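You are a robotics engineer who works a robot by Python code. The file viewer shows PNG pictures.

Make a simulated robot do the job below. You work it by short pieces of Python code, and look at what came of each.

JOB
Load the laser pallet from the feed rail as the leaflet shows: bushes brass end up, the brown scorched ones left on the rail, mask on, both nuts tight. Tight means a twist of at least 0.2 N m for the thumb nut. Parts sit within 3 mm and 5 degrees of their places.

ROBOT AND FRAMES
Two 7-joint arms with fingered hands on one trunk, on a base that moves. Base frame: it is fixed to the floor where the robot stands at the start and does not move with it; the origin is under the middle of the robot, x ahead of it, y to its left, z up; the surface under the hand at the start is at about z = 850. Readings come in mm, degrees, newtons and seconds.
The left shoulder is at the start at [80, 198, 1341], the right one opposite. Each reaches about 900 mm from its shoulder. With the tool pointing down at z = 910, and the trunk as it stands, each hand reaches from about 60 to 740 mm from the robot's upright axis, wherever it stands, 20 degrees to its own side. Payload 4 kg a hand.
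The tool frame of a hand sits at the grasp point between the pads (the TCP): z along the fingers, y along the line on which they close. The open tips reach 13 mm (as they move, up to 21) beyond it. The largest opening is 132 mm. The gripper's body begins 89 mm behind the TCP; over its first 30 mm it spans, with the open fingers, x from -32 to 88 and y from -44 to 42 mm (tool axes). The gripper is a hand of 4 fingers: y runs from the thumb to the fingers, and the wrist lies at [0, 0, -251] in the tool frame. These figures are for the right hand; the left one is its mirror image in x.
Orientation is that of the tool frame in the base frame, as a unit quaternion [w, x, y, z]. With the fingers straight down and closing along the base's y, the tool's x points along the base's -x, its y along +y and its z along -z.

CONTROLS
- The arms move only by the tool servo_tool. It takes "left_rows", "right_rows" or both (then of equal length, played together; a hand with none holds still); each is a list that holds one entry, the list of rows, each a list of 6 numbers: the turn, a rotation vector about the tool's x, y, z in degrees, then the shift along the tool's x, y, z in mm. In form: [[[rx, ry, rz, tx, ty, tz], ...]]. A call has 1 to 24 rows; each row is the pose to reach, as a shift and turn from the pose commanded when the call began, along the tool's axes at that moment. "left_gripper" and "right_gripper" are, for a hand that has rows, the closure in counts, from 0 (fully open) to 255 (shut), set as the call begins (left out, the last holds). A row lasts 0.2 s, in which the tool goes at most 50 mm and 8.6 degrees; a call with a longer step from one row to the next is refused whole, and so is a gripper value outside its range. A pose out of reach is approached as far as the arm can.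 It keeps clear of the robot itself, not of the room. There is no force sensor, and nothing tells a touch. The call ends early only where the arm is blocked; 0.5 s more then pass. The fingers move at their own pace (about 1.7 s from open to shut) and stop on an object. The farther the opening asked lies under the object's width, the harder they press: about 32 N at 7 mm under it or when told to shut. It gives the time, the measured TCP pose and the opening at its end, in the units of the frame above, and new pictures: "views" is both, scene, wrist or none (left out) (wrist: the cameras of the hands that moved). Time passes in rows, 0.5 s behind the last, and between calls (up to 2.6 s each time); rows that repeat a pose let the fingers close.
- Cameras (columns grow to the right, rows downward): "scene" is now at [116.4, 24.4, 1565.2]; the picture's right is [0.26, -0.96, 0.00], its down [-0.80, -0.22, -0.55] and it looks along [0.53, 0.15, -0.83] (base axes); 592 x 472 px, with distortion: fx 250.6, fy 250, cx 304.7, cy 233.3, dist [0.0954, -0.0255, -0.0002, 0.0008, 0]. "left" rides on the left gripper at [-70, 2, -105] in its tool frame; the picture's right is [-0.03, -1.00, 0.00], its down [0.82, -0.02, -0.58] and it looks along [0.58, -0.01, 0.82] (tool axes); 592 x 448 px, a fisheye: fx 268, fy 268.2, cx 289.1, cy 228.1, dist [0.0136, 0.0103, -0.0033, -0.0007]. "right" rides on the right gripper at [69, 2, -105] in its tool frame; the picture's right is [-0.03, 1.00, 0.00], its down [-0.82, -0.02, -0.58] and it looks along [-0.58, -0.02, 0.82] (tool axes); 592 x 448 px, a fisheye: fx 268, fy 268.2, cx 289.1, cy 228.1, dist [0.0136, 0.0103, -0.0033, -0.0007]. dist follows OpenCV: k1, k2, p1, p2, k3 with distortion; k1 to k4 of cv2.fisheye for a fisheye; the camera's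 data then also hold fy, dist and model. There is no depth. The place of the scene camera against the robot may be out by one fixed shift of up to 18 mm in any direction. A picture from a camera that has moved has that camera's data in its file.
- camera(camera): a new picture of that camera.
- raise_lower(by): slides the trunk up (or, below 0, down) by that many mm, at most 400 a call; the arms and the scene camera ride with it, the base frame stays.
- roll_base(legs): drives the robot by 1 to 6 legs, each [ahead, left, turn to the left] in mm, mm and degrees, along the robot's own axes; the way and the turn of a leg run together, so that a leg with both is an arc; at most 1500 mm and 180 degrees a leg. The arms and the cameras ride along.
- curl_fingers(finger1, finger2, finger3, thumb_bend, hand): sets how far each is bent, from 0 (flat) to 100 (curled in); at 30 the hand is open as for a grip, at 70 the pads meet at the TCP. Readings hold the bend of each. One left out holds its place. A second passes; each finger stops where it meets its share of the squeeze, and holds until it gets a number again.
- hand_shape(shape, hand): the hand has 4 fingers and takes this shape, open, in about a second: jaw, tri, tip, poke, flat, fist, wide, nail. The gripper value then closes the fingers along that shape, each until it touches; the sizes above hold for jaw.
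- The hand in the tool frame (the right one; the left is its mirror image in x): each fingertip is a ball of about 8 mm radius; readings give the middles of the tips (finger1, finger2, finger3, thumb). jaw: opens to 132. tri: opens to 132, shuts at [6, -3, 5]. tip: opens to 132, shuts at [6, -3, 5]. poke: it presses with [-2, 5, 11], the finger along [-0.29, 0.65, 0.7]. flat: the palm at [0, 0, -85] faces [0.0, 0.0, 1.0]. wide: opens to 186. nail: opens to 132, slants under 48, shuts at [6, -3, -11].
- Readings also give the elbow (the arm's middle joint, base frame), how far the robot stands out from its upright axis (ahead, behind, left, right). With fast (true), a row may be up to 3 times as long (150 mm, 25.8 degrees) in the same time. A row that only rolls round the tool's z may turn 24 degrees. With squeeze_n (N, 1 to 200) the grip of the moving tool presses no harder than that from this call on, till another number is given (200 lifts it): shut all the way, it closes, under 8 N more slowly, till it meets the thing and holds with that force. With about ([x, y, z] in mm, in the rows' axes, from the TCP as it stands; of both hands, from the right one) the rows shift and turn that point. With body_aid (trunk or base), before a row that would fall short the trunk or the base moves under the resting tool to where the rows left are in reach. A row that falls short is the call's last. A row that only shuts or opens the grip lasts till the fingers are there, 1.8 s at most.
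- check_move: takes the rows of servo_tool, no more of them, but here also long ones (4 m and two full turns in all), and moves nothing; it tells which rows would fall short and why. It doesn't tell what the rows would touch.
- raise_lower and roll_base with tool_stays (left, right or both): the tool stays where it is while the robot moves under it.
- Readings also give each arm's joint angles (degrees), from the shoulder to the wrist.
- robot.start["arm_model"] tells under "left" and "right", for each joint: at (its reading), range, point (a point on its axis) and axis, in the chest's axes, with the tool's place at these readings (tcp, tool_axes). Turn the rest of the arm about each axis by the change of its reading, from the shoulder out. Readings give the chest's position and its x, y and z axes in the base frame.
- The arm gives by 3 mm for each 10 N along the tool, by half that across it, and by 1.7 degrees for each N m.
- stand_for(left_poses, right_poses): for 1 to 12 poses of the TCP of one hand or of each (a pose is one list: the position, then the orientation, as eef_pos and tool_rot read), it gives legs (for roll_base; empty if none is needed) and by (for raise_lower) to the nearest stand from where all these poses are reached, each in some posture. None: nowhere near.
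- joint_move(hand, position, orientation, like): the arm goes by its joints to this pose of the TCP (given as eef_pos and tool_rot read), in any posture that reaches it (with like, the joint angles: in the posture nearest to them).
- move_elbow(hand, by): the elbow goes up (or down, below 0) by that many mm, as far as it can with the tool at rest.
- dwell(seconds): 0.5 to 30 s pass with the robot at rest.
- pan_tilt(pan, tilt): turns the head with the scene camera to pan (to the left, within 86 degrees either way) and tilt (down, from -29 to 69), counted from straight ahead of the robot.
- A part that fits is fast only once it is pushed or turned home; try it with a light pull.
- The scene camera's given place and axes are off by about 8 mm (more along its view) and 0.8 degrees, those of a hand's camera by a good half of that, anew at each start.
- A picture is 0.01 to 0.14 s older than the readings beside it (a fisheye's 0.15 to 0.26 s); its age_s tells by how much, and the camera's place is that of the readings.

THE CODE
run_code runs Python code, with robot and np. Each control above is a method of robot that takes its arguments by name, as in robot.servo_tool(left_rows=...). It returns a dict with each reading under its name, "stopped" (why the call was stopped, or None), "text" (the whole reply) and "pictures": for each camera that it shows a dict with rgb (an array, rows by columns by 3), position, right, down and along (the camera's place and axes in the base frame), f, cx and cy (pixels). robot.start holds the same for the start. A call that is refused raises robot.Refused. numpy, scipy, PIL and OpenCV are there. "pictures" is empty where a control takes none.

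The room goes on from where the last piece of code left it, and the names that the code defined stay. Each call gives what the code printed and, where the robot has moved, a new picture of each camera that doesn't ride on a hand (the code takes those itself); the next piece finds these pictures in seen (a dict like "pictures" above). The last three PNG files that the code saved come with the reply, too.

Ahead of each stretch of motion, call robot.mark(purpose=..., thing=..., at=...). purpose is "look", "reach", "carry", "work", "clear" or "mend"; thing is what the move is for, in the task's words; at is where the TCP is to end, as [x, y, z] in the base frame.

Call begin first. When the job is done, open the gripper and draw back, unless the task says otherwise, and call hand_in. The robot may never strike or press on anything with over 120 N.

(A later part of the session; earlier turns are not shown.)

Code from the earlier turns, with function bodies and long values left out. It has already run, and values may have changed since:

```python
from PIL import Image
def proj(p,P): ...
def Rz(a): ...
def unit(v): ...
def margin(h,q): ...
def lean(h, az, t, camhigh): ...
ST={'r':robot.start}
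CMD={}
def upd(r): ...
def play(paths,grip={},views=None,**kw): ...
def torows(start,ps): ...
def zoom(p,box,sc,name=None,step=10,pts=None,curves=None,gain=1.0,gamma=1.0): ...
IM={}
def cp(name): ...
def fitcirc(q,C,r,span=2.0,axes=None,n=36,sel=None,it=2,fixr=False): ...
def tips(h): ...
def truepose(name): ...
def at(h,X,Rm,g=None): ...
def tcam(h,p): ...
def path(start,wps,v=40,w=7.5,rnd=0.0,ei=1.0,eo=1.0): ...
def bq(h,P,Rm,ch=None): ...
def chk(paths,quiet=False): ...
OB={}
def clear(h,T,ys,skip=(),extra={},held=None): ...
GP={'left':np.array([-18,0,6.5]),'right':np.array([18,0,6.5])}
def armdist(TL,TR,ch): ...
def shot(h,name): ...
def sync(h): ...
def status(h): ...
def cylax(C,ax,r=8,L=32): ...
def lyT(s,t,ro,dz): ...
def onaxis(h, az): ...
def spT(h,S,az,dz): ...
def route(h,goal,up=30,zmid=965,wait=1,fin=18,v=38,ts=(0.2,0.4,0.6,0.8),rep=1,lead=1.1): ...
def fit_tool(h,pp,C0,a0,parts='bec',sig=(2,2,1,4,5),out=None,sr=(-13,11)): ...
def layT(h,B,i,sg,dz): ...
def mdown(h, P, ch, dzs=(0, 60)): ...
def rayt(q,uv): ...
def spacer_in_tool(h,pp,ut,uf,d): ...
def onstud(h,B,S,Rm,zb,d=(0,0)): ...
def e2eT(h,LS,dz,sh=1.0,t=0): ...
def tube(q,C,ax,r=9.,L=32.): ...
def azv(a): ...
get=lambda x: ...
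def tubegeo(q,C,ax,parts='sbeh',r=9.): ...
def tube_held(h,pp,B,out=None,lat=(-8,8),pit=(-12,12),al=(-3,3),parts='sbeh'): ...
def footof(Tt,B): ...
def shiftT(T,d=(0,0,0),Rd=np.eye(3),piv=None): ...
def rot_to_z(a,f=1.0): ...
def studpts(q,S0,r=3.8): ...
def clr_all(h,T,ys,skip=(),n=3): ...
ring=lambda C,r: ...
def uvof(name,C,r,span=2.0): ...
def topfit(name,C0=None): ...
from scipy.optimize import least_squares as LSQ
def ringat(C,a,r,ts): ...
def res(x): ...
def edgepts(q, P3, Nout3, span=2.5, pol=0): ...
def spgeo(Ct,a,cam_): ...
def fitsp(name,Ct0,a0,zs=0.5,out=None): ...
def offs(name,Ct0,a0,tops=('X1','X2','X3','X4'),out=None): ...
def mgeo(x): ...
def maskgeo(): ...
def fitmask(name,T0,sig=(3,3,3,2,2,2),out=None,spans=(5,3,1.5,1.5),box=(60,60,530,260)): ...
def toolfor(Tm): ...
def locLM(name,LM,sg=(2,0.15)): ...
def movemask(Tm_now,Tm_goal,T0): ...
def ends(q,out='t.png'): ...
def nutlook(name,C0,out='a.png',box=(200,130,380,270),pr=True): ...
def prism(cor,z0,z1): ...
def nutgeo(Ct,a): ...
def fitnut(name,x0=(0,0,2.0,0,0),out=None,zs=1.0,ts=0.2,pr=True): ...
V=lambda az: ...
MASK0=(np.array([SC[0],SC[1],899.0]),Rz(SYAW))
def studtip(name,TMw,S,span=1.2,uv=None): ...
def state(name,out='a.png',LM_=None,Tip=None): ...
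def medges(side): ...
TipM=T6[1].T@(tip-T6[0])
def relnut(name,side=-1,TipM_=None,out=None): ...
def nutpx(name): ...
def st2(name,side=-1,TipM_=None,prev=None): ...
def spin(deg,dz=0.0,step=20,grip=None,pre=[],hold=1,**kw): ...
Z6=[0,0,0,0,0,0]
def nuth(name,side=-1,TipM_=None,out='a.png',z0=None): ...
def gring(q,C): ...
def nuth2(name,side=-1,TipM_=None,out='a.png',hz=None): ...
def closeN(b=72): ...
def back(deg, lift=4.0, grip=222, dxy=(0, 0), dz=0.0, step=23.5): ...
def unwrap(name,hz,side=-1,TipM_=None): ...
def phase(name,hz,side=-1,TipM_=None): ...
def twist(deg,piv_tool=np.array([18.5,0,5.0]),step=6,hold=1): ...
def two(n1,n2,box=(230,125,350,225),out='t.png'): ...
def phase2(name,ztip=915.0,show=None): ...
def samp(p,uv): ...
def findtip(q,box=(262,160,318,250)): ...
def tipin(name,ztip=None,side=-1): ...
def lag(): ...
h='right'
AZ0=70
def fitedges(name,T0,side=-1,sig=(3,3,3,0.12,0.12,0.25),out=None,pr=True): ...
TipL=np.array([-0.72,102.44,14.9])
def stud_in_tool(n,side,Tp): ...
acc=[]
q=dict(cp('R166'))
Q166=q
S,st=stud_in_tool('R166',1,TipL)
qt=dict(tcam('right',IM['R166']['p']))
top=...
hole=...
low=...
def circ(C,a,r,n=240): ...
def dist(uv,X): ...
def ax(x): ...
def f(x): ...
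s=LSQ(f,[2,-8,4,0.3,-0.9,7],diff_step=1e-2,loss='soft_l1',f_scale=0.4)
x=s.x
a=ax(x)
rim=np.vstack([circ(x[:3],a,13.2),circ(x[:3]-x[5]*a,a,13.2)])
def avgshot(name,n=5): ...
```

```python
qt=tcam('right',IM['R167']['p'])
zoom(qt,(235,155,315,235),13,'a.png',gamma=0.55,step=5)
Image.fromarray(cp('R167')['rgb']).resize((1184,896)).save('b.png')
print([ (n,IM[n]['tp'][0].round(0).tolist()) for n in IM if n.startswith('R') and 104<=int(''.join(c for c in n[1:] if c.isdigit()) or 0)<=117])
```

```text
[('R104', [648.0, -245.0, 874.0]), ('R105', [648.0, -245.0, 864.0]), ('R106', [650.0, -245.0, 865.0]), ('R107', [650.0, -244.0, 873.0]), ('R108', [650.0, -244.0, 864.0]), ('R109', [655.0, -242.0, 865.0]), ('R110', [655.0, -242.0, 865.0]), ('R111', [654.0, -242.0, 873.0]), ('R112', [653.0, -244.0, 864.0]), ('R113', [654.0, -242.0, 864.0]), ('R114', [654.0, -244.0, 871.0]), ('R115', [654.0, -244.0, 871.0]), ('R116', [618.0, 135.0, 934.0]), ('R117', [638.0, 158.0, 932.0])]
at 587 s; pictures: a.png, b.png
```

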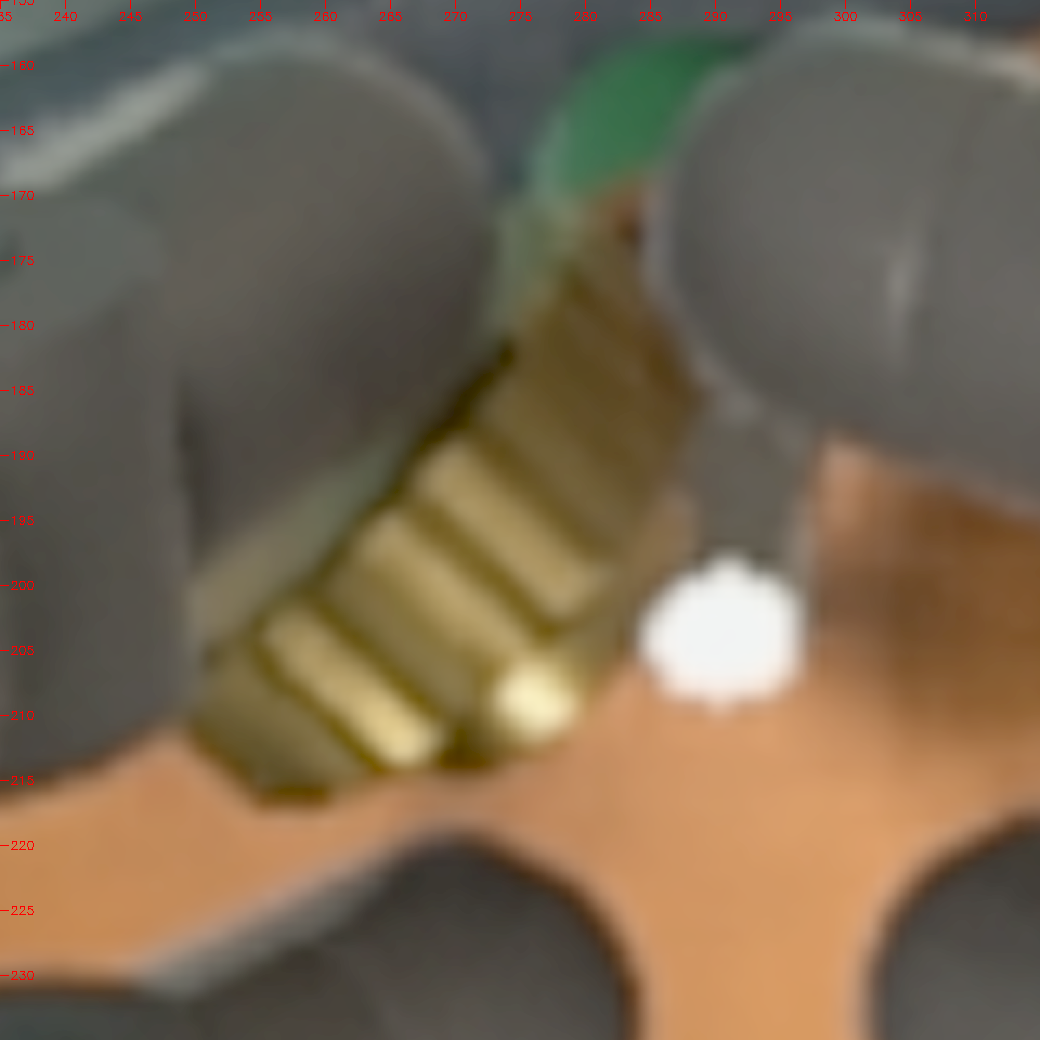

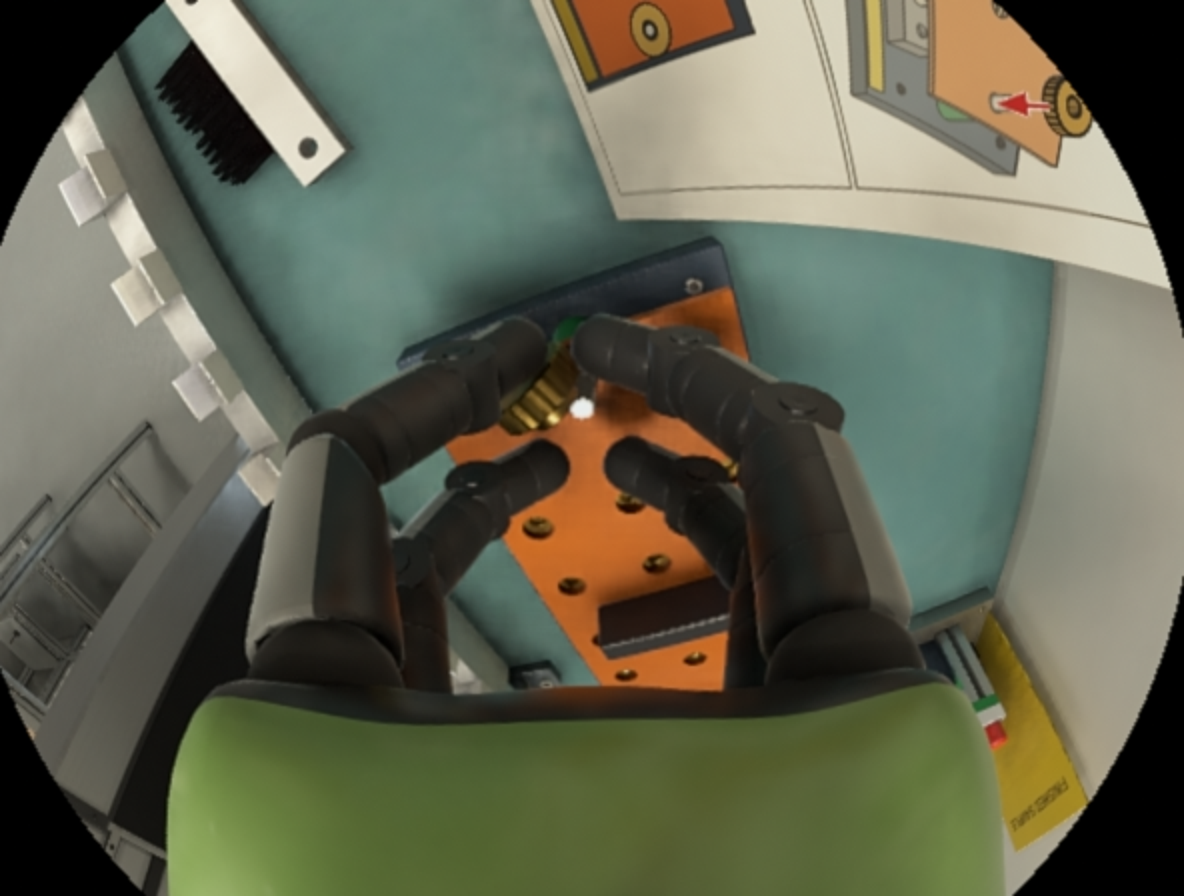

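```python
top=np.array([[279.5,174],[277.8,177],[274.5,181.5],[270.3,187.3],[265,194],[260,200],[255,203.7],[251,205.5],[273,171.5]])
low=np.array([[289,186],[286,192.3],[283,198.3],[279,203.5],[269,213],[264.5,215.3],[259,217],[254.5,216.6]])
gens=[((255.3,203.3),(266,214)),((260,200),(270,210)),((266.5,191.5),(277.5,203))]
def ax2(x): return np.array([np.sin(x[3])*np.cos(x[4]),np.sin(x[3])*np.sin(x[4]),-np.cos(x[3])])
def dist(uv,X): 
    U=proj(qt,X); return np.linalg.norm(uv[:,None]-U[None],axis=2).min(1)
def f(x,w=1):
    a=ax2(x); r1=circ(x[:3],a,13.1,900); r2=circ(x[:3]-x[5]*a,a,13.1,900)
    return np.r_[dist(top,r1),dist(low,r2),w*(max(r1[:,2].max(),r2[:,2].max())+0.15-23.1),(x[5]-8.5)*1.0]
for th0 in (75,85,100):
  for w in (1,0.02):
    s=LSQ(f,[8,-11,10,np.radians(th0),np.radians(-45),8.5],diff_step=3e-3,loss='soft_l1',f_scale=0.4,args=(w,),x_scale=[1,1,1,.05,.05,1]); x=s.x; a=ax2(x)
    rim=np.vstack([circ(x[:3]-k*a,a,13.2) for k in np.linspace(0,x[5],6)]+[circ(x[:3],a,r) for r in (5,7,9,11)])
    print(w,x[:3].round(1),np.degrees(x[3:5]).round(1),x[5].round(1),np.abs(s.fun).mean().round(2),'lowest',rim[rim[:,2].argmax()].round(1),'gaps',[(np.linalg.norm(rim-t,axis=1).min()-8).round(1) for t in tips(h)])
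    if w==1: NX=x.copy()
x=NX; a=ax2(x)
zoom(qt,(235,155,315,235),13,'a.png',gamma=0.55,step=5,pts=proj(qt,np.vstack([circ(x[:3],a,13.1,60),circ(x[:3]-x[5]*a,a,13.1,60),circ(x[:3]-12.5*a,a,8,30)])))
```

```text
1 [  7.9 -14.4   9.9] [ 90.6 -40.4] 8.3 0.37 lowest [  7.9 -14.2  23.1] gaps [1.3, 22.7, 6.1, 0.1]
0.02 [  8.  -14.3   9.6] [ 90.7 -40.6] 8.3 0.37 lowest [  7.9 -14.1  22.8] gaps [1.1, 22.9, 6.2, 0.0]
1 [  7.9 -14.4   9.9] [ 90.6 -40.4] 8.3 0.37 lowest [  7.9 -14.2  23.1] gaps [1.3, 22.7, 6.1, 0.1]
0.02 [  7.8 -14.4  10. ] [ 90.6 -40.4] 8.3 0.37 lowest [  7.8 -14.2  23.2] gaps [1.3, 22.7, 6.1, 0.2]
1 [  7.9 -14.4   9.9] [ 90.6 -40.4] 8.3 0.37 lowest [  7.9 -14.2  23.1] gaps [1.3, 22.7, 6.1, 0.1]
0.02 [  7.6 -14.5  10.5] [ 90.3 -40.1] 8.4 0.36 lowest [  7.4 -14.5  23.7] gaps [1.7, 22.3, 6.0, 0.4]
at 587 s; pictures: a.png
```

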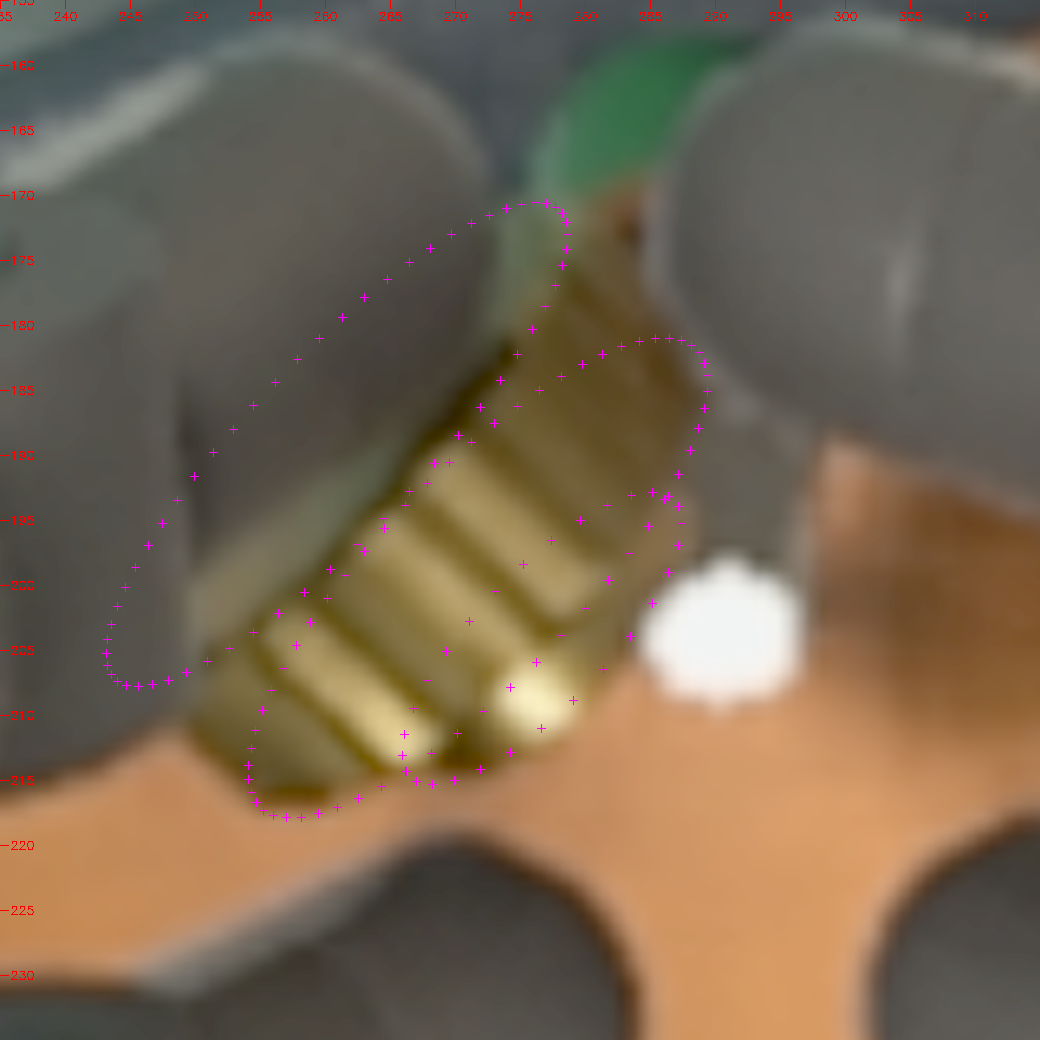

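```python
names=[n for n in IM if n.startswith('R1') and n[1:].isdigit() and 131<=int(n[1:])<=145]; print(names)
ims=[]
for n in names[-8:]:
    q=cp(n); u=proj(q,np.array([[639.5,159,914.]]))[0].round().astype(int)
    zoom(q,(u[0]-32,u[1]-34,u[0]+32,u[1]+30),6,'t.png',gamma=0.7); ims.append(np.array(Image.open('t.png')))
Image.fromarray(np.vstack([np.hstack(ims[:4]),np.hstack(ims[4:])])).save('t.png')
q=cp('R153'); Image.fromarray(q['rgb']).resize((1184,896)).save('b.png')
q=dict(cp('L300')); u=proj(q,np.array([[639.5,159,908.]]))[0].round().astype(int); zoom(q,(u[0]-20,u[1]-20,u[0]+20,u[1]+20),20,'a.png',gamma=0.7)
```

```text
['R131', 'R132', 'R133', 'R134', 'R135', 'R136', 'R137', 'R138', 'R140', 'R141', 'R144']
at 587 s; pictures: t.png, b.png, a.png
```

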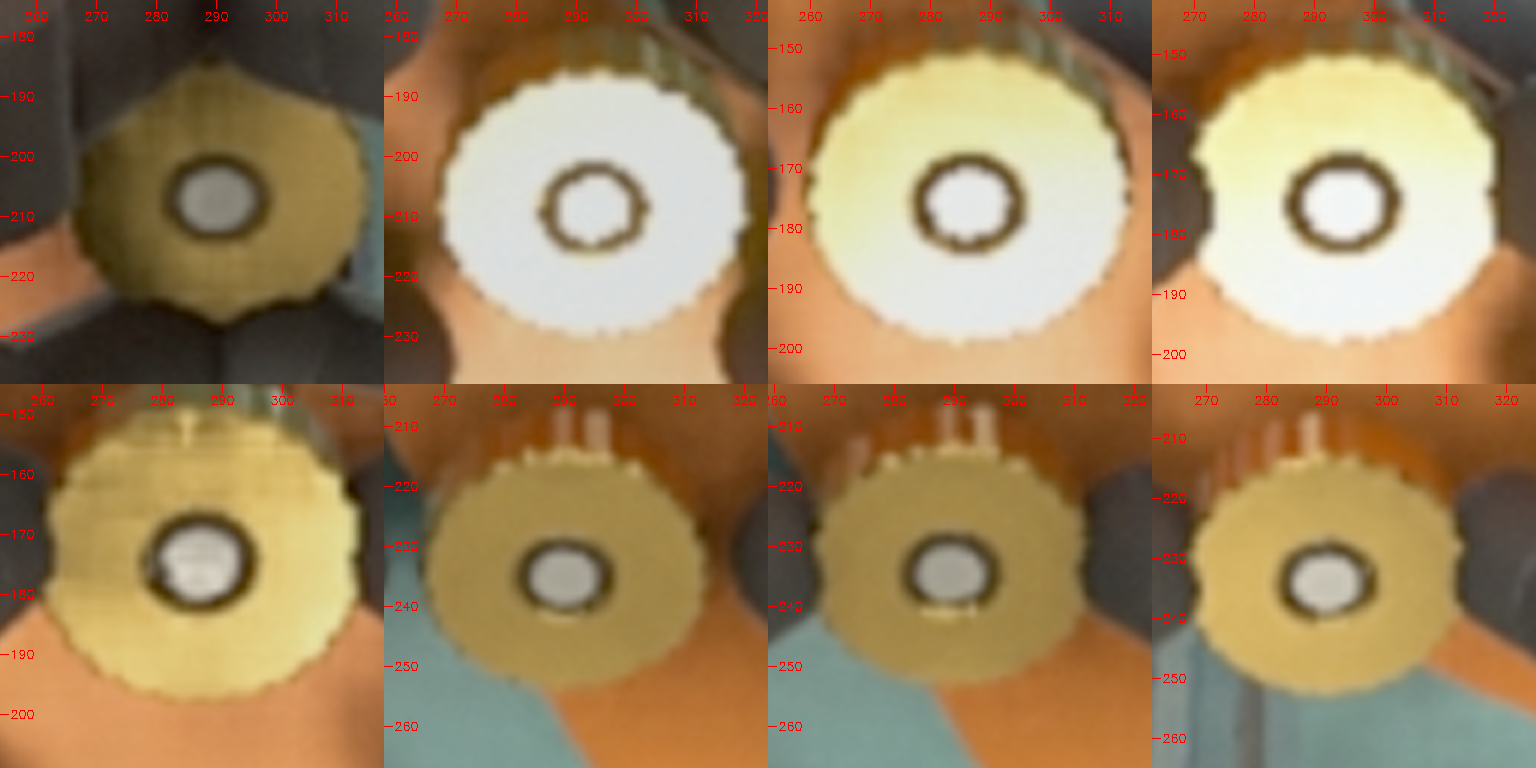

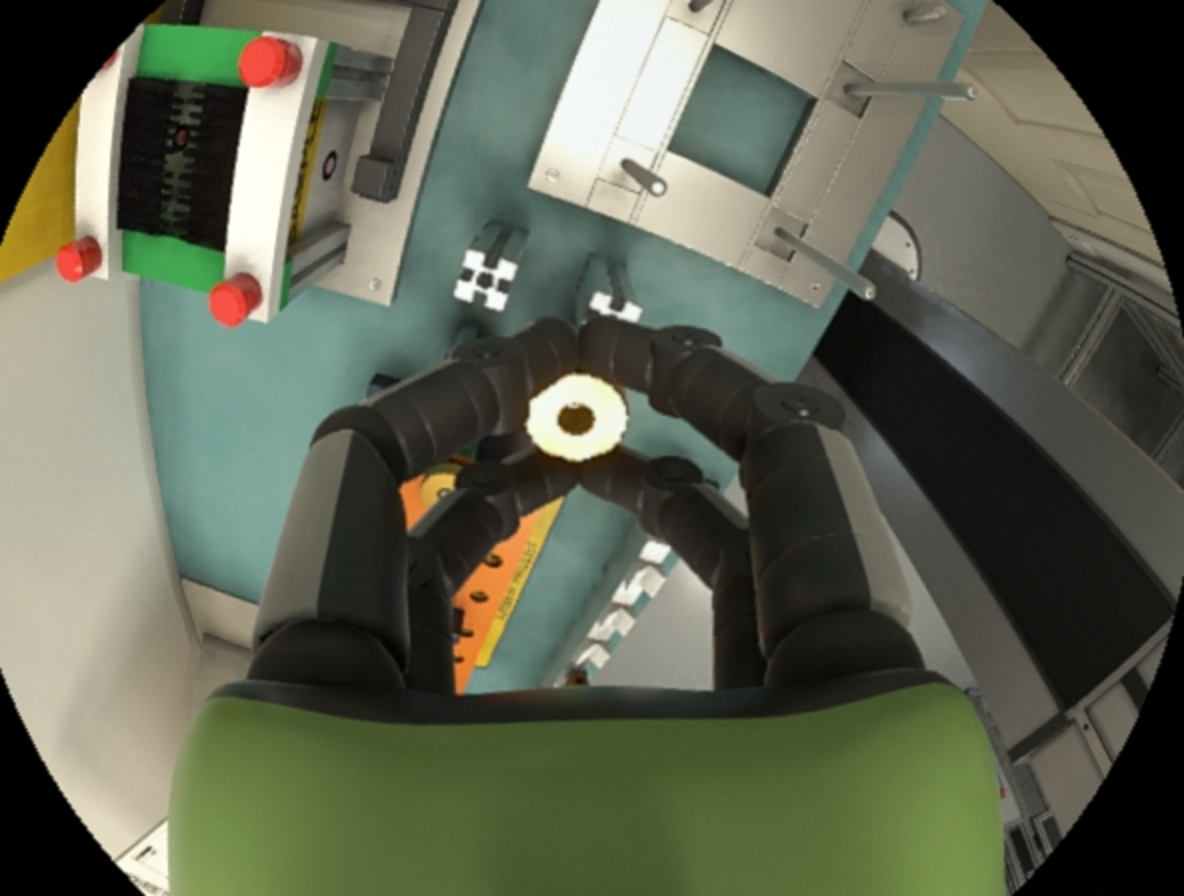

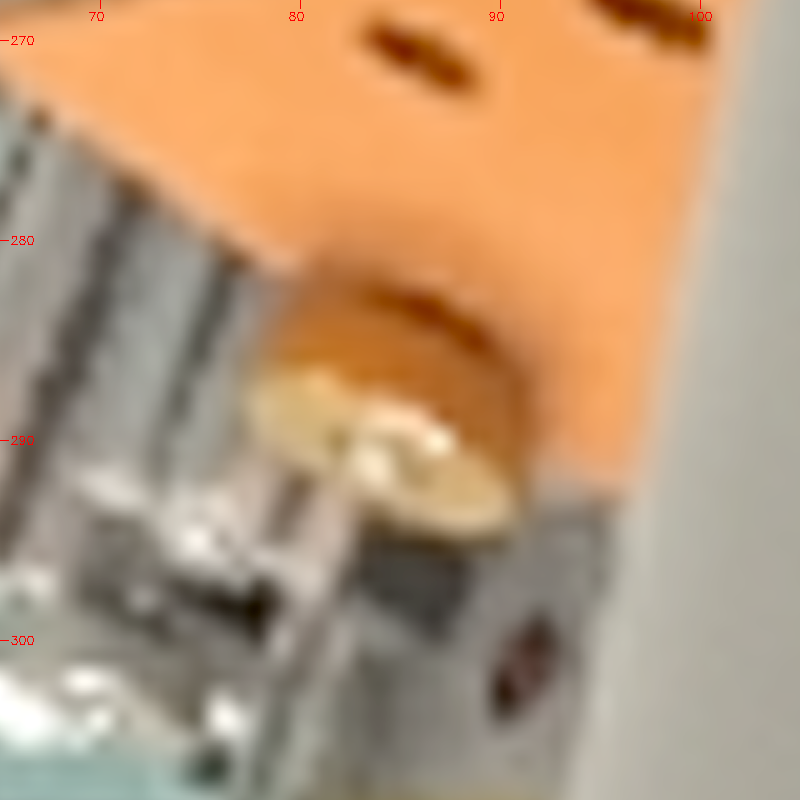

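```python
def raysM(names,side,Tp):
    O=[];D=[]
    for n in names:
        T=fitedges(n,MASK0,side,pr=True); q=cp(n); S=T[0]+T[1]@Tp
        c=fitcirc(q,S,2.85,span=1.2,it=4); 
        o=T[1].T@(q['position']-T[0]); X=T[1].T@(c[0]-T[0]); O.append(o); D.append(unit(X-o)); print('    ',X.round(2),round(c[1],2),D[-1].round(2))
    A_=sum(np.eye(3)-np.outer(d,d) for d in D); b_=sum((np.eye(3)-np.outer(d,d))@o for o,d in zip(O,D)); X=np.linalg.solve(A_,b_)
    print('tri',X.round(2).tolist(),[round(np.linalg.norm(np.cross(X-o,d)),2) for o,d in zip(O,D)]); return X
raysM(['R116','R131','R132','R133','R134','R135','R136','R137','R138','R140','R141','R144'],-1,TipM)
raysM(['R155','R167'],1,TipL)
```

```text
R116 x [0.88, -0.2, 2.51, -0.03, 0.01, 0.03] n 21 23 39 med 0.13
     [  -0.1 -103.6   14.8] 2.79 [-0.2 -0.2 -1. ]
R131 x [1.65, 1.09, 2.27, -0.03, -0.02, -0.09] n 25 26 6 med 0.13
     [  -0.3 -104.5   14.8] 3.01 [-0.3 -0.4 -0.8]
R132 x [1.73, 0.0, 1.67, 0.03, 0.01, -0.88] n 42 36 13 med 0.17
     [   0.  -103.9   14.8] 3.0 [-0.5  0.  -0.8]
R133 x [1.99, 0.89, 1.7, 0.0, 0.0, 0.05] n 45 35 13 med 0.13
     [  -0.1 -103.9   14.8] 3.02 [-0.5  0.  -0.8]
R134 x [2.54, -0.91, 2.12, 0.08, 0.02, 0.03] n 37 37 11 med 0.14
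     [  -0.1 -103.8   14.8] 3.03 [-0.5  0.  -0.9]
R135 x [0.31, -0.08, 1.88, -0.02, -0.03, 0.08] n 18 13 30 med 0.2
     [  -0.2 -104.1   14.8] 3.16 [-0.3  0.4 -0.9]
R136 x [1.16, 0.36, 2.07, -0.02, -0.02, -0.01] n 40 28 26 med 0.11
     [  -0.3 -104.2   14.8] 3.18 [-0.3  0.4 -0.9]
R137 x [1.98, 1.03, 1.45, 0.02, -0.01, 0.12] n 37 30 26 med 0.12
     [  -0.4 -104.1   14.8] 3.14 [-0.3  0.3 -0.9]
R138 x [1.95, -2.17, 1.76, 0.01, -0.32, -0.11] n 38 16 39 med 0.46
     [  -0.6 -103.7   14.8] 3.03 [-0.1  0.4 -0.9]
R140 x [0.02, 0.4, 1.6, -0.0, -0.04, 0.0] n 62 44 31 med 0.2
     [  -1.6 -103.4   14.8] 2.9 [ 0.5 -0.2 -0.8]
R141 x [-0.93, 1.24, 3.23, 0.09, -0.05, -0.15] n 58 44 30 med 0.19
     [  -1.5 -103.4   14.8] 3.0 [ 0.5 -0.2 -0.8]
R144 x [-0.12, 0.92, 1.9, -0.04, -0.01, -0.0] n 18 51 17 med 0.09
     [  -1.5 -102.8   14.8] 2.95 [ 0.3 -0.5 -0.8]
tri [-0.67, -103.8, 13.83] [0.4, 1.07, 0.1, 0.03, 0.04, 0.18, 0.06, 0.05, 0.53, 0.28, 0.22, 0.55]
R155 x [1.77, 0.41, 1.22, -0.06, 0.02, -0.07] n 54 27 61 med 0.18
     [ -0.8 102.4  14.9] 2.89 [-0.1 -0.3 -1. ]
R167 x [1.85, 2.26, 1.96, -0.01, -0.0, -0.04] n 38 8 11 med 0.13
     [ -0.5 101.4  14.9] 3.17 [-0.2 -0.5 -0.9]
tri [-0.25, 103.14, 17.77] [0.31, 0.31]
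at 587 s; pictures: none, as the robot has not moved
```

```python
P_,R_=truepose('R167'); T167=fitedges('R167',MASK0,1)
aN=R_@ax2(NX); aN[2]=0; aN=unit(aN); GN=P_+R_@(NX[:3]-4.15*ax2(NX)); azN=np.degrees(np.arctan2(aN[1],aN[0]))
print('G',GN.round(1),'az',round(azN,1),'in mask',(T167[1].T@(GN-T167[0])).round(1),'GP',GP, 'CMD',CMD[h][0],P_)
ch=np.array(ST['r']['chest position'])
for k in OB:
    if k[0] in 'XYZ' and len(k)==2: print(k,(OB[k].mean(0)-MASK0[0]).round(0)[:2],OB[k][:,2].max().round(1),end='; ')
print()
for t in (0,5,10,15,20):
    Tg=at(h,GN,lean(h,azN,t,True),(18,0,5)); q_=bq(h,Tg[0],Tg[1],ch); print(t,Tg[1][:,0].round(2),None if q_ is None else (q_.round(0),margin(h,q_)),clr_all(h,Tg,(27,27,27,27),n=3),armdist(CMD['left'],Tg,ch))
    print('   ',robot.check_move(right_rows=[torows(CMD[h],[(CMD[h][0]+[0,0,22],CMD[h][1]),(CMD[h][0]+[0,0,22],V(0)),(Tg[0]+[0,0,20],Tg[1]),Tg])])['text'].replace('\n',' / ')[:300])
for t in (30,35,40,45,50):
    Tg=at(h,T167[0]+[-26,88,11],lean(h,azN+180,t,False),(18,0,5)); q_=bq(h,Tg[0],Tg[1],ch); print(t,Tg[1][:,0].round(2),None if q_ is None else (q_.round(0),margin(h,q_)),clr_all(h,Tg,(27,27,27,27),n=4))
```

```text
R167 x [1.85, 2.26, 1.96, -0.01, -0.0, -0.04] n 38 8 11 med 0.13
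G [631.  375.2 914.2] az 110.5 in mask [-11.  111.2  13.3] GP {'left': array([-18. ,   0. ,   6.5]), 'right': array([18. ,  0. ,  6.5])} CMD [643.  366.3 926. ] [640.4 366.8 924.1]
X1 [ 35. -54.] 894.8; X2 [ 35. -20.] 894.8; X3 [35. 20.] 894.8; X4 [35. 54.] 894.8; Y1 [ -0. -55.] 894.8; Y2 [  0. -21.] 894.8; Y3 [ 1. 19.] 894.8; Y4 [ 1. 53.] 894.8; Z1 [-35. -53.] 894.8; Z2 [-35. -19.] 894.8; Z4 [-35.  54.] 894.8; Z3 [-35.  20.] 894.8; 
0 [ 0.3 -0.9  0. ] (array([-52.,  58.,  -5.,  35., 146., 107.,  -2.]), 17.925036013812928) [(7.1, 'mask', 'f12'), (14.4, 'tL', 'th2'), (17.7, 'sp1', 'th2')] 211
    every row is in reach / right fingertips at the last pose, as now bent (base frame): [[623.0, 373.0, 914.0], [601.0, 404.0, 912.0], [625.0, 413.0, 912.0], [642.0, 381.0, 912.0]]
5 [ 0.3 -0.9  0.1] None [(7.1, 'mask', 'f12'), (14.4, 'tL', 'th2'), (17.7, 'sp1', 'th2')] -1
    every row is in reach / right fingertips at the last pose, as now bent (base frame): [[623.0, 373.0, 913.0], [601.0, 404.0, 909.0], [625.0, 412.0, 909.0], [642.0, 381.0, 912.0]]
10 [ 0.3 -0.9  0.2] None [(7.1, 'mask', 'f12'), (14.4, 'tL', 'th2'), (17.7, 'sp1', 'th2')] -1
    right hand would fall short: row 3, 4 (row 3: the arm is stretched; short by 7.0 mm and 12.0 degrees; the last pose is in reach with the trunk moved by -100.0 mm; with body_aid the robot looks for a place from which the rows are in reach) / right fingertips at the last pose, as now bent (base frame)
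15 [ 0.3 -0.9  0.3] None [(7.1, 'mask', 'f12'), (14.4, 'tL', 'th2'), (17.7, 'sp1', 'th2')] -1
    right hand would fall short: row 3, 4 (row 3: the arm is stretched; short by 12.0 mm and 23.0 degrees; the last pose is in reach with the trunk moved by -150.0 mm; with body_aid the robot looks for a place from which the rows are in reach) / right fingertips at the last pose, as now bent (base frame
20 [ 0.3 -0.9  0.3] None [(7.1, 'mask', 'f12'), (14.4, 'tL', 'th2'), (17.7, 'sp1', 'th2')] -1
    right hand would fall short: row 3, 4 (row 3: the arm is stretched; short by 15.0 mm and 30.0 degrees; no clear posture reaches the last pose from here; it does with the base 71.0 mm ahead and 71.0 to the left and the trunk moved by -150.0; it does with the tool turned by [27.0, -11.0, 7.0] degrees 
30 [ 0.3 -0.8 -0.5] None [(-7.5, 'tL', 'th2'), (5.0, 'mask', 'th2'), (9.0, 'sp1', 'th2'), (20.0, 'Z4', 'f12')]
35 [ 0.3 -0.8 -0.6] None [(-7.6, 'tL', 'th2'), (5.0, 'mask', 'th2'), (9.0, 'sp1', 'th2'), (20.0, 'Z4', 'f12')]
40 [ 0.3 -0.7 -0.6] None [(-7.7, 'tL', 'th2'), (5.0, 'mask', 'th2'), (9.0, 'sp1', 'th2'), (20.0, 'Z4', 'f12')]
45 [ 0.2 -0.7 -0.7] (array([ -34.,   13.,   60.,    6., -159.,   87.,  -24.]), 3.795024566316272) [(-7.8, 'tL', 'th2'), (5.0, 'mask', 'th2'), (9.0, 'sp1', 'th2'), (20.0, 'Z4', 'f12')]
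50 [ 0.2 -0.6 -0.8] (array([ -32.,   13.,   55.,   11., -155.,   89.,  -27.]), 8.856658800200478) [(-7.9, 'tL', 'th2'), (5.0, 'mask', 'th2'), (9.0, 'sp1', 'th2'), (19.9, 'Z4', 'f12')]
at 587 s; pictures: scene
```

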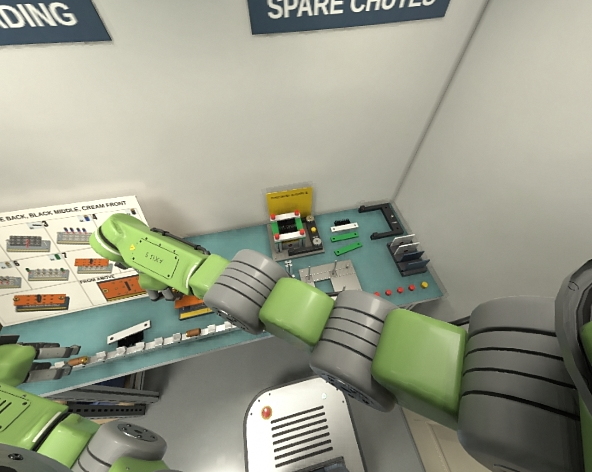

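```python
LAND=T167[0]+np.array([-12,70,0])
for L in (200,215,230,240,250,260):
    o=[]
    for t in (20,35,45,55):
        Tg=at(h,LAND-5*azv(L)+[0,0,12],lean(h,L,t,False),(18,0,5)); q_=bq(h,Tg[0],Tg[1],ch)
        o.append((t,None if q_ is None else (int(margin(h,q_)),int(q_[4]),int(q_[5]),int(q_[6])),[c[:2] for c in clr_all(h,Tg,(27,27,27,27),n=2)]))
    print(L,o)
print([ (j['range']) for j in robot.start['arm_model']['right']['joints']] if 'joints' in robot.start['arm_model']['right'] else robot.start['arm_model']['right'].keys())
Tg=at(h,LAND-5*azv(235)+[0,0,12],lean(h,235,45,False),(18,0,5)); print(clr_all(h,Tg,(27,27,27,27),n=6))
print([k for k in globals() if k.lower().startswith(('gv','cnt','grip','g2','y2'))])
```

```text
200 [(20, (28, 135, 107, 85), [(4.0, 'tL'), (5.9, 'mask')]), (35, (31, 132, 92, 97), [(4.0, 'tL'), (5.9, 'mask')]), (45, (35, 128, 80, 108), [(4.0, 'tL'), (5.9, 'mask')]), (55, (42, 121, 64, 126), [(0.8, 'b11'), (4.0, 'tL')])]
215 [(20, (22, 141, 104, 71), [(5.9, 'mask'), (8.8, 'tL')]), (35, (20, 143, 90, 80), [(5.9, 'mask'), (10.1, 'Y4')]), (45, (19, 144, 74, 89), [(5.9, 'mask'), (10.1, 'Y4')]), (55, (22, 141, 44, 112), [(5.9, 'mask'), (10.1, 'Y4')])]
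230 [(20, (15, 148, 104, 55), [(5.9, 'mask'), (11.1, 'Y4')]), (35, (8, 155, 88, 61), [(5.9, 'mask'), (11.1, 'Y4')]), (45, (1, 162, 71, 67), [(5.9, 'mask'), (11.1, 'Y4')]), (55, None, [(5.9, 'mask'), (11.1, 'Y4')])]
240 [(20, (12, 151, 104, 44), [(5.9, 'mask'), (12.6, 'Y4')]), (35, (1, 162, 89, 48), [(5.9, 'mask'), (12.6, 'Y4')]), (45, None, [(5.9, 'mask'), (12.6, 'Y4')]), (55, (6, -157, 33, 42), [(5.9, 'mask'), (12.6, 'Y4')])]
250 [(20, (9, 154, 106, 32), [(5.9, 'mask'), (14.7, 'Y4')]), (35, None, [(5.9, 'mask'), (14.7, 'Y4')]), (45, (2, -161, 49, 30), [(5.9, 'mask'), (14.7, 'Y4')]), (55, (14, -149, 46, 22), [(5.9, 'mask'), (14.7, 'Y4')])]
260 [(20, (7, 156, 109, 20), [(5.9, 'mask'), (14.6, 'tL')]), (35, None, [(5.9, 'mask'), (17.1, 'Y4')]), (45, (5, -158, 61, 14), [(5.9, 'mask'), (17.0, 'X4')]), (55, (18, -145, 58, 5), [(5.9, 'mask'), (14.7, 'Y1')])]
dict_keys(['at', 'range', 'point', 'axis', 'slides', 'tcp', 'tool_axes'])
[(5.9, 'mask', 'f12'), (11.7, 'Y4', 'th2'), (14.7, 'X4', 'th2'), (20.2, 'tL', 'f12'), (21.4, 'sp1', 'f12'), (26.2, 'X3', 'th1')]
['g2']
at 587 s; pictures: none, as the robot has not moved
```

```python
ECM=np.array([2.0,-0.5,2.0])   # command minus reading seen in this posture
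T0=CMD[h]; Tu=(T0[0]+[0,0,24],T0[1]); Rg=V(azN+180)
Tg=at(h,GN+ECM*[1,1,0.5],Rg,(18,0,5.5)); Th=(Tg[0]+[0,0,11],Rg)
turn=(AZ0-(azN+180))%360; print('turn cw',turn)
n=7; w=np.ones(n+1); w[0]=w[-1]=0.5; f=np.cumsum(w)/w.sum()
p=[T0]*3+path(T0,[Tu],v=9,ei=1.5,eo=1.0)+[(Tu[0],T0[1]@Rz(turn*t)) for t in f]+path((Tu[0],Rg),[((Tu[0]+Th[0])/2+[0,0,4],Rg),Th],v=10,rnd=0.7,ei=1,eo=1.5)+[Th]*2
print(len(p)); ok=chk({h:p})
print([clear(h,T,(27,27,27,27),skip=('tL','mask','sp1','Y4','X4','Z4'))[:2] for T in p[::2]])
if ok and len(p)<=24:
    robot.mark(purpose='mend',thing='second thumb nut',at=Tg[0].round(1).tolist())
    play({h:p},grip={h:188}); print(tips(h).tolist())
    avgshot('R168',4); Image.fromarray(cp('R168')['rgb']).resize((1184,896)).save('b.png')
    zoom(cp('R168'),(240,120,340,220),10,'a.png',gamma=0.7,step=5)
```

```text
turn cw 139.45948232798168
24
24 rows: every row is in reach
[(21.4, 'leaflet'), (21.4, 'leaflet'), (23.4, 'leaflet'), (27.0, 'leaflet'), (33.4, 'leaflet'), (21.5, 'leaflet'), (30.2, 'leaflet'), (25.9, 'leaflet'), (29.6, 'leaflet'), (26.5, 'leaflet'), (25.2, 'leaflet'), (25.2, 'leaflet')]
right t 592.5 P [624.1 392.8 930.5] err [-2.6  1.3 -1.2] rot err [-0.3  0.2  0.5] gap 33.0 q [-52.9  54.4   5.9  28.5 145.5 107.9  -3.3] stopped None
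[[18.3, 26.8, 5.5], [-18.1, 24.9, 6.0], [-18.4, -25.1, 5.3], [18.2, -25.1, 6.0]]
at 593 s; pictures: scene, b.png, a.png
```

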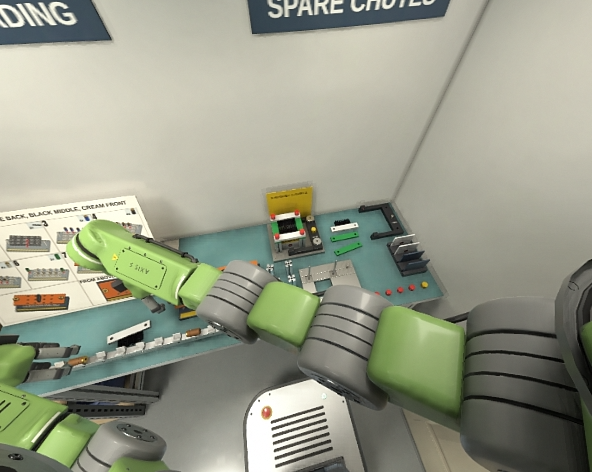

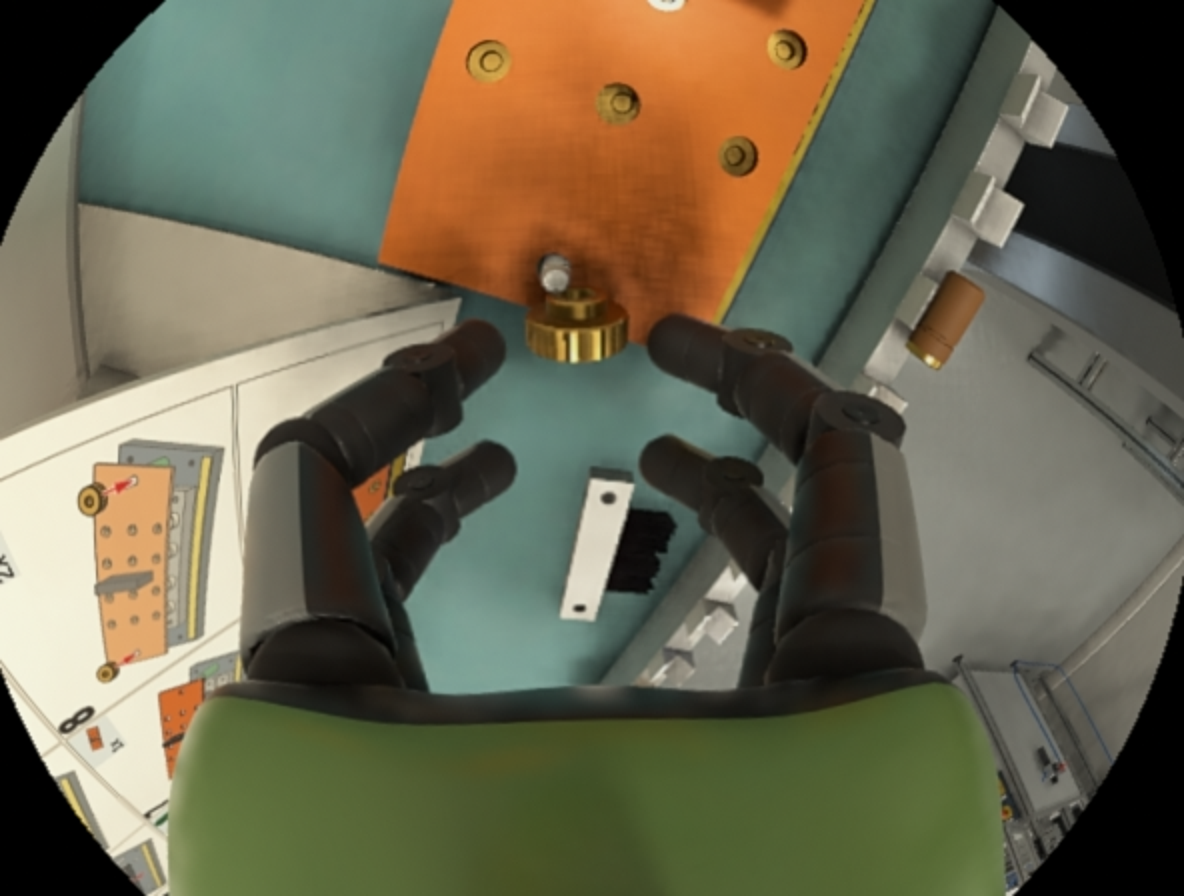

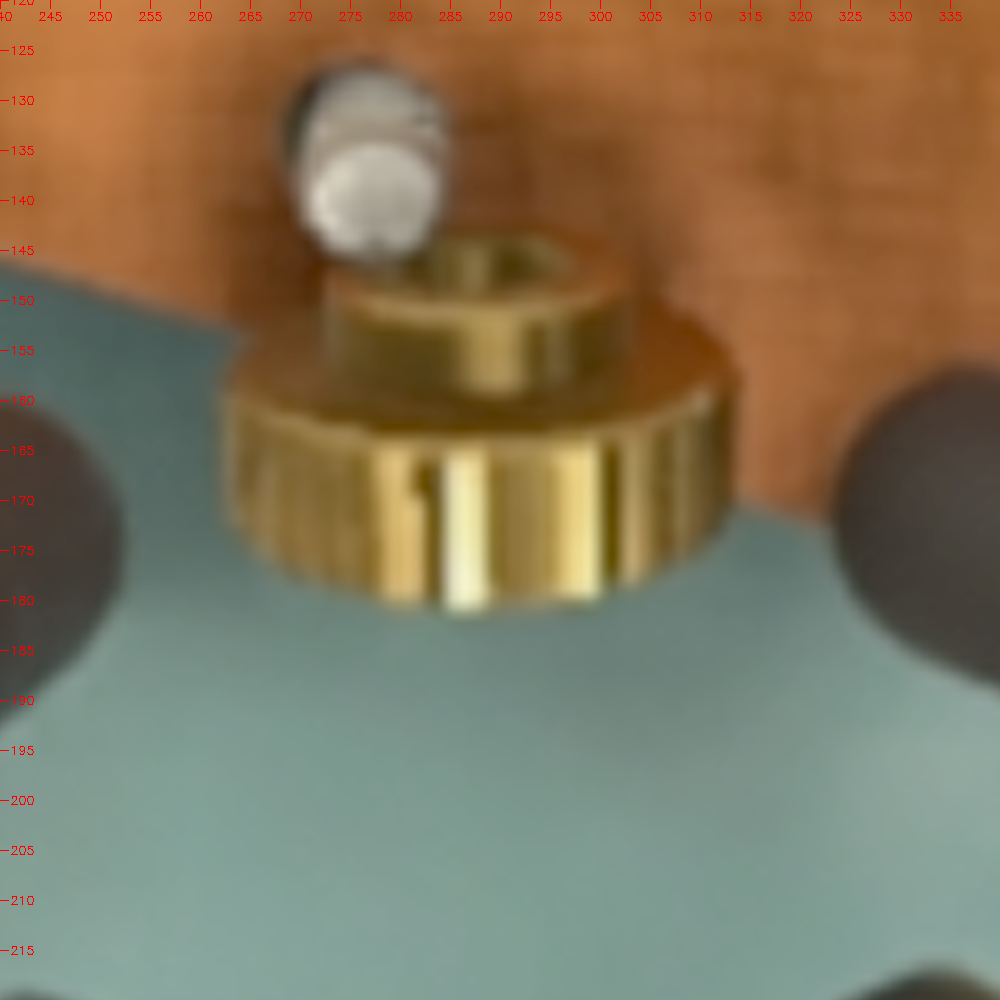

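```python
qt=tcam('right',IM['R168']['p']); T168=fitedges('R168',MASK0,1,out='b.png'); P_,R_=truepose('R168')
zm=(R_.T@(T168[0]+T168[1]@[-11,111,0]-P_))[2]; print('mask z in tool',zm)
top=np.array([[263.3,172.5],[266,176],[270,178.3],[275,179.8],[280,180.6],[286,181.1],[292,180.5],[298,180.2],[303,178.6],[308,176.5],[312,173.3]])
low=np.array([[262.2,158],[264,160],[268,161.6],[274,163],[280,163.8],[288,164.2],[296,163.6],[302,162.8],[308,161.2],[312,159.5],[314,157.5],[312,154.2],[308,151.7],[264,154.8]])
boss=np.array([[272.6,147.6],[275,149.8],[280,151],[288,151.5],[295,150.8],[300,149.3],[303,147],[301,144.7],[296,143.2]])
def f(x):
    a=ax2(x); r1=circ(x[:3],a,13.1,900); r2=circ(x[:3]-x[5]*a,a,13.1,900); r3=circ(x[:3]-x[6]*a,a,x[7],700)
    return np.r_[dist(top,r1),dist(low,r2),dist(boss,r3),1*(max(r1[:,2].max(),r2[:,2].max())+0.1-zm),(x[3]-np.pi/2)*30]
s=LSQ(f,[14,0.3,16,np.radians(90),np.radians(180),8.3,13,8],diff_step=3e-3,loss='soft_l1',f_scale=0.4,x_scale=[1,1,1,.05,.05,1,1,1]); x=s.x; a=ax2(x)
print(x[:3].round(2),np.degrees(x[3:5]).round(1),x[5:].round(2),np.abs(s.fun).mean().round(2)); NX=x.copy(); Gt=x[:3]-x[5]/2*a; print('G in tool',Gt.round(2))
zoom(qt,(240,120,340,220),10,'a.png',gamma=0.7,step=5,pts=proj(qt,np.vstack([circ(x[:3],a,13.1,60),circ(x[:3]-x[5]*a,a,13.1,60),circ(x[:3]-x[6]*a,a,x[7],30)])))
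raysM(['R155','R167','R168'],1,np.array([-0.7,102.2,14.0]))
```

```text
R168 x [1.03, -0.38, 1.39, -0.11, -0.03, -0.28] n 33 25 37 med 0.17
mask z in tool 29.662065450004846
[14.8  0.5 16.1] [ 88.4 180.4] [ 8.6 13.5  7.9] 0.25
G in tool [19.1  0.5 16.3]
R155 x [1.77, 0.41, 1.22, -0.06, 0.02, -0.07] n 54 27 61 med 0.18
     [ -0.8 102.2  14. ] 2.91 [-0.1 -0.3 -1. ]
R167 x [1.85, 2.26, 1.96, -0.01, -0.0, -0.04] n 38 8 11 med 0.13
     [ -0.7 100.9  14. ] 3.2 [-0.2 -0.5 -0.9]
R168 x [1.03, -0.38, 1.39, -0.11, -0.03, -0.28] n 33 25 37 med 0.17
     [ -0.7 101.9  14. ] 3.07 [-0.1  0.3 -1. ]
tri [-0.63, 101.81, 14.74] [0.57, 0.45, 0.16]
at 593 s; pictures: b.png, a.png
```

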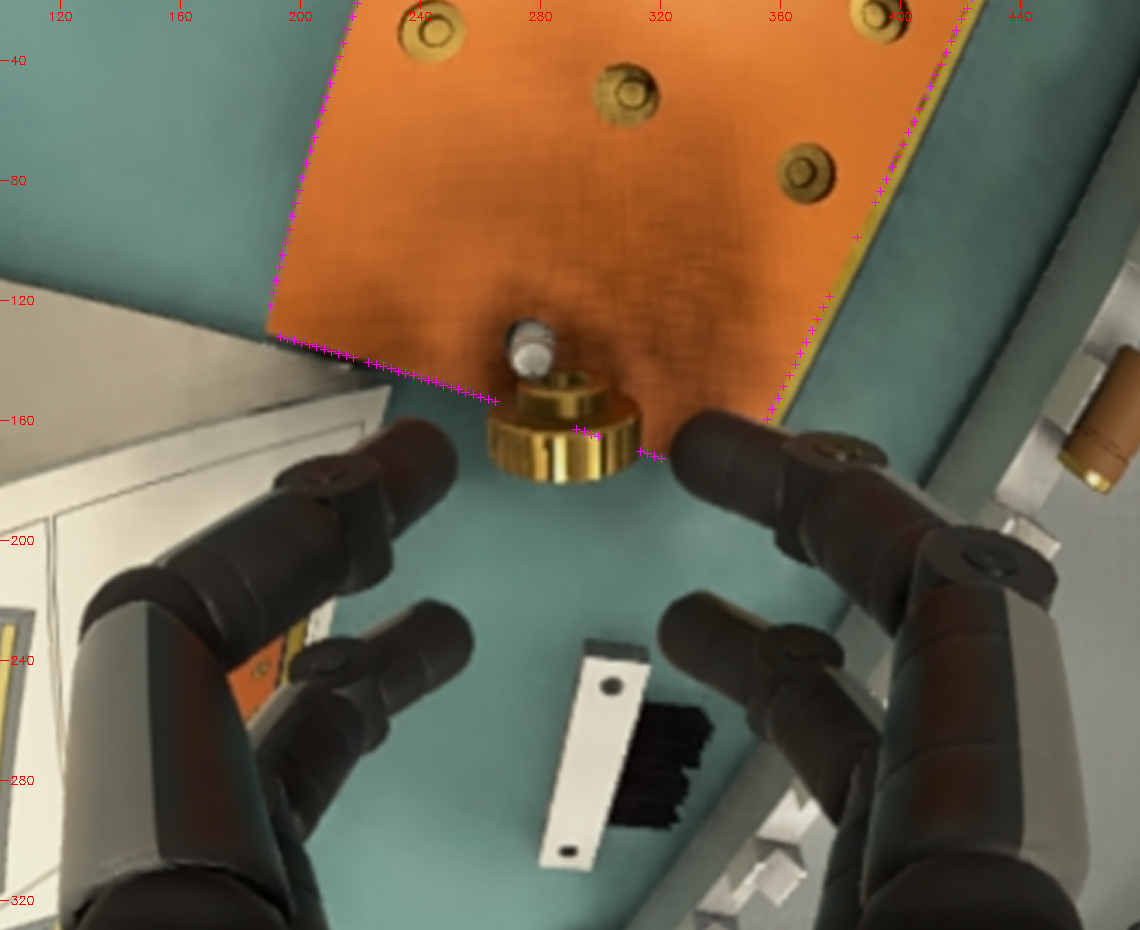

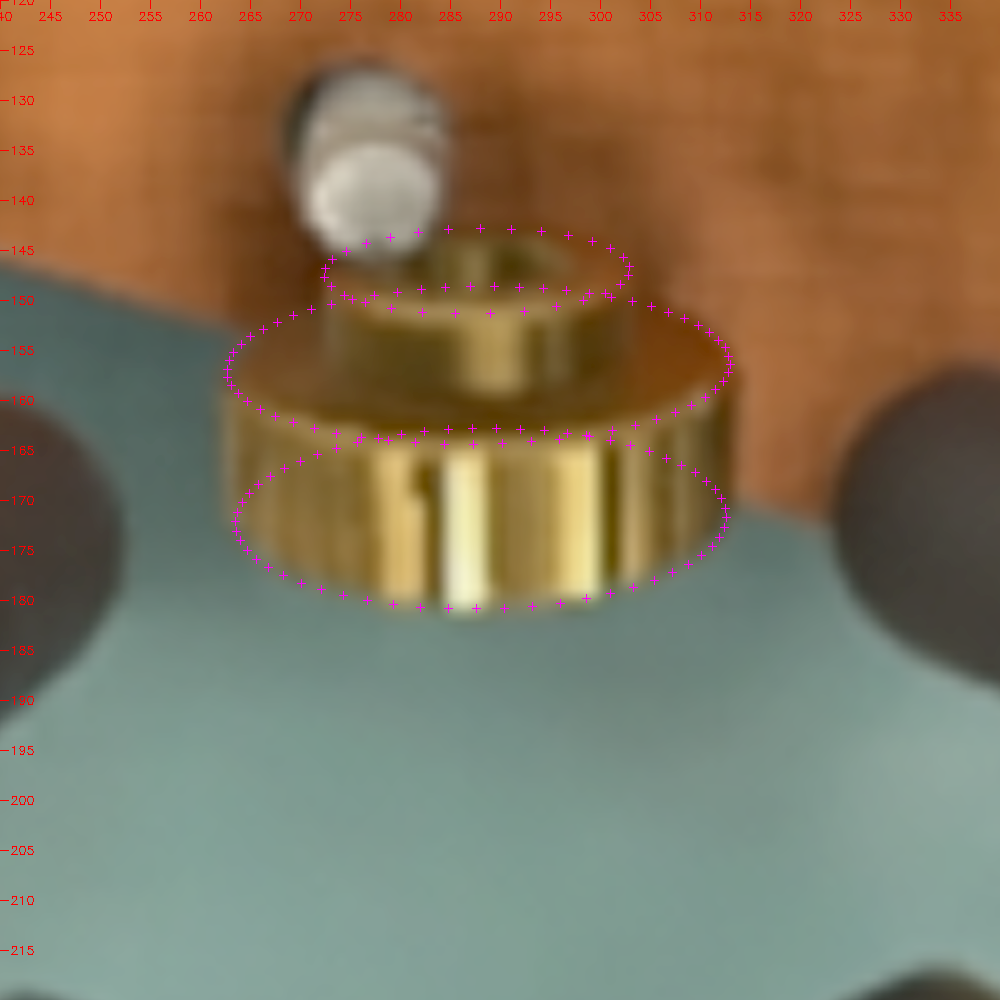

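```python
Tg=(CMD[h][0]+CMD[h][1]@np.array([Gt[0]-18.3,Gt[1]-0.3,Gt[2]-5.2]),CMD[h][1])
p=path(CMD[h],[Tg],v=5,ei=1,eo=1.5); play({h:p+[Tg]})
shot(h,'R169'); qt=tcam('right',IM['R169']['p']); T=fitedges('R169',MASK0,1); P_,R_=truepose('R169')
GM=T168[1].T@(truepose('R168')[0]+truepose('R168')[1]@Gt-T168[0]); print(GM.round(2))
G2=R_.T@(T[0]+T[1]@GM-P_); print('G in tool',G2.round(2))
if abs(G2[0]-18.3)<2 and abs(G2[1])<2.5 and abs(G2[2]-5.5)<2.5:
    r=robot.servo_tool(right_rows=[[Z6]*4],right_gripper=255,squeeze_n=10); upd(r); status(h); print(tips(h).tolist())
    shot(h,'R170'); two('R169','R170',box=(240,125,340,225))
else: zoom(qt,(240,120,340,220),10,'a.png',gamma=0.7,step=5)
```

```text
right t 593.6 P [625.1 390.1 919.1] err [-1.7 -0.6 -1.6] rot err [-0.3  0.2  0.5] gap 33.0 q [-52.8  54.8   4.2  28.  146.6 105.6  -2.3] stopped None
R169 x [0.68, -0.84, 1.81, -0.02, 0.0, -0.3] n 6 25 31 med 0.1
[-10.3 112.4  13.4]
G in tool [17.5  0.1  4.7]
right t 595.3 P [625.2 390.1 919.3] err [-1.6 -0.6 -1.4] rot err [-0.3  0.2  0.5] gap 13.8 q [-52.8  54.8   4.2  28.  146.6 105.6  -2.3] stopped None
[[17.7, 20.2, 5.0], [-18.0, 5.5, 5.0], [-18.0, -8.3, 4.9], [17.7, -17.8, 4.8]]
at 595 s; pictures: scene, t.png
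```

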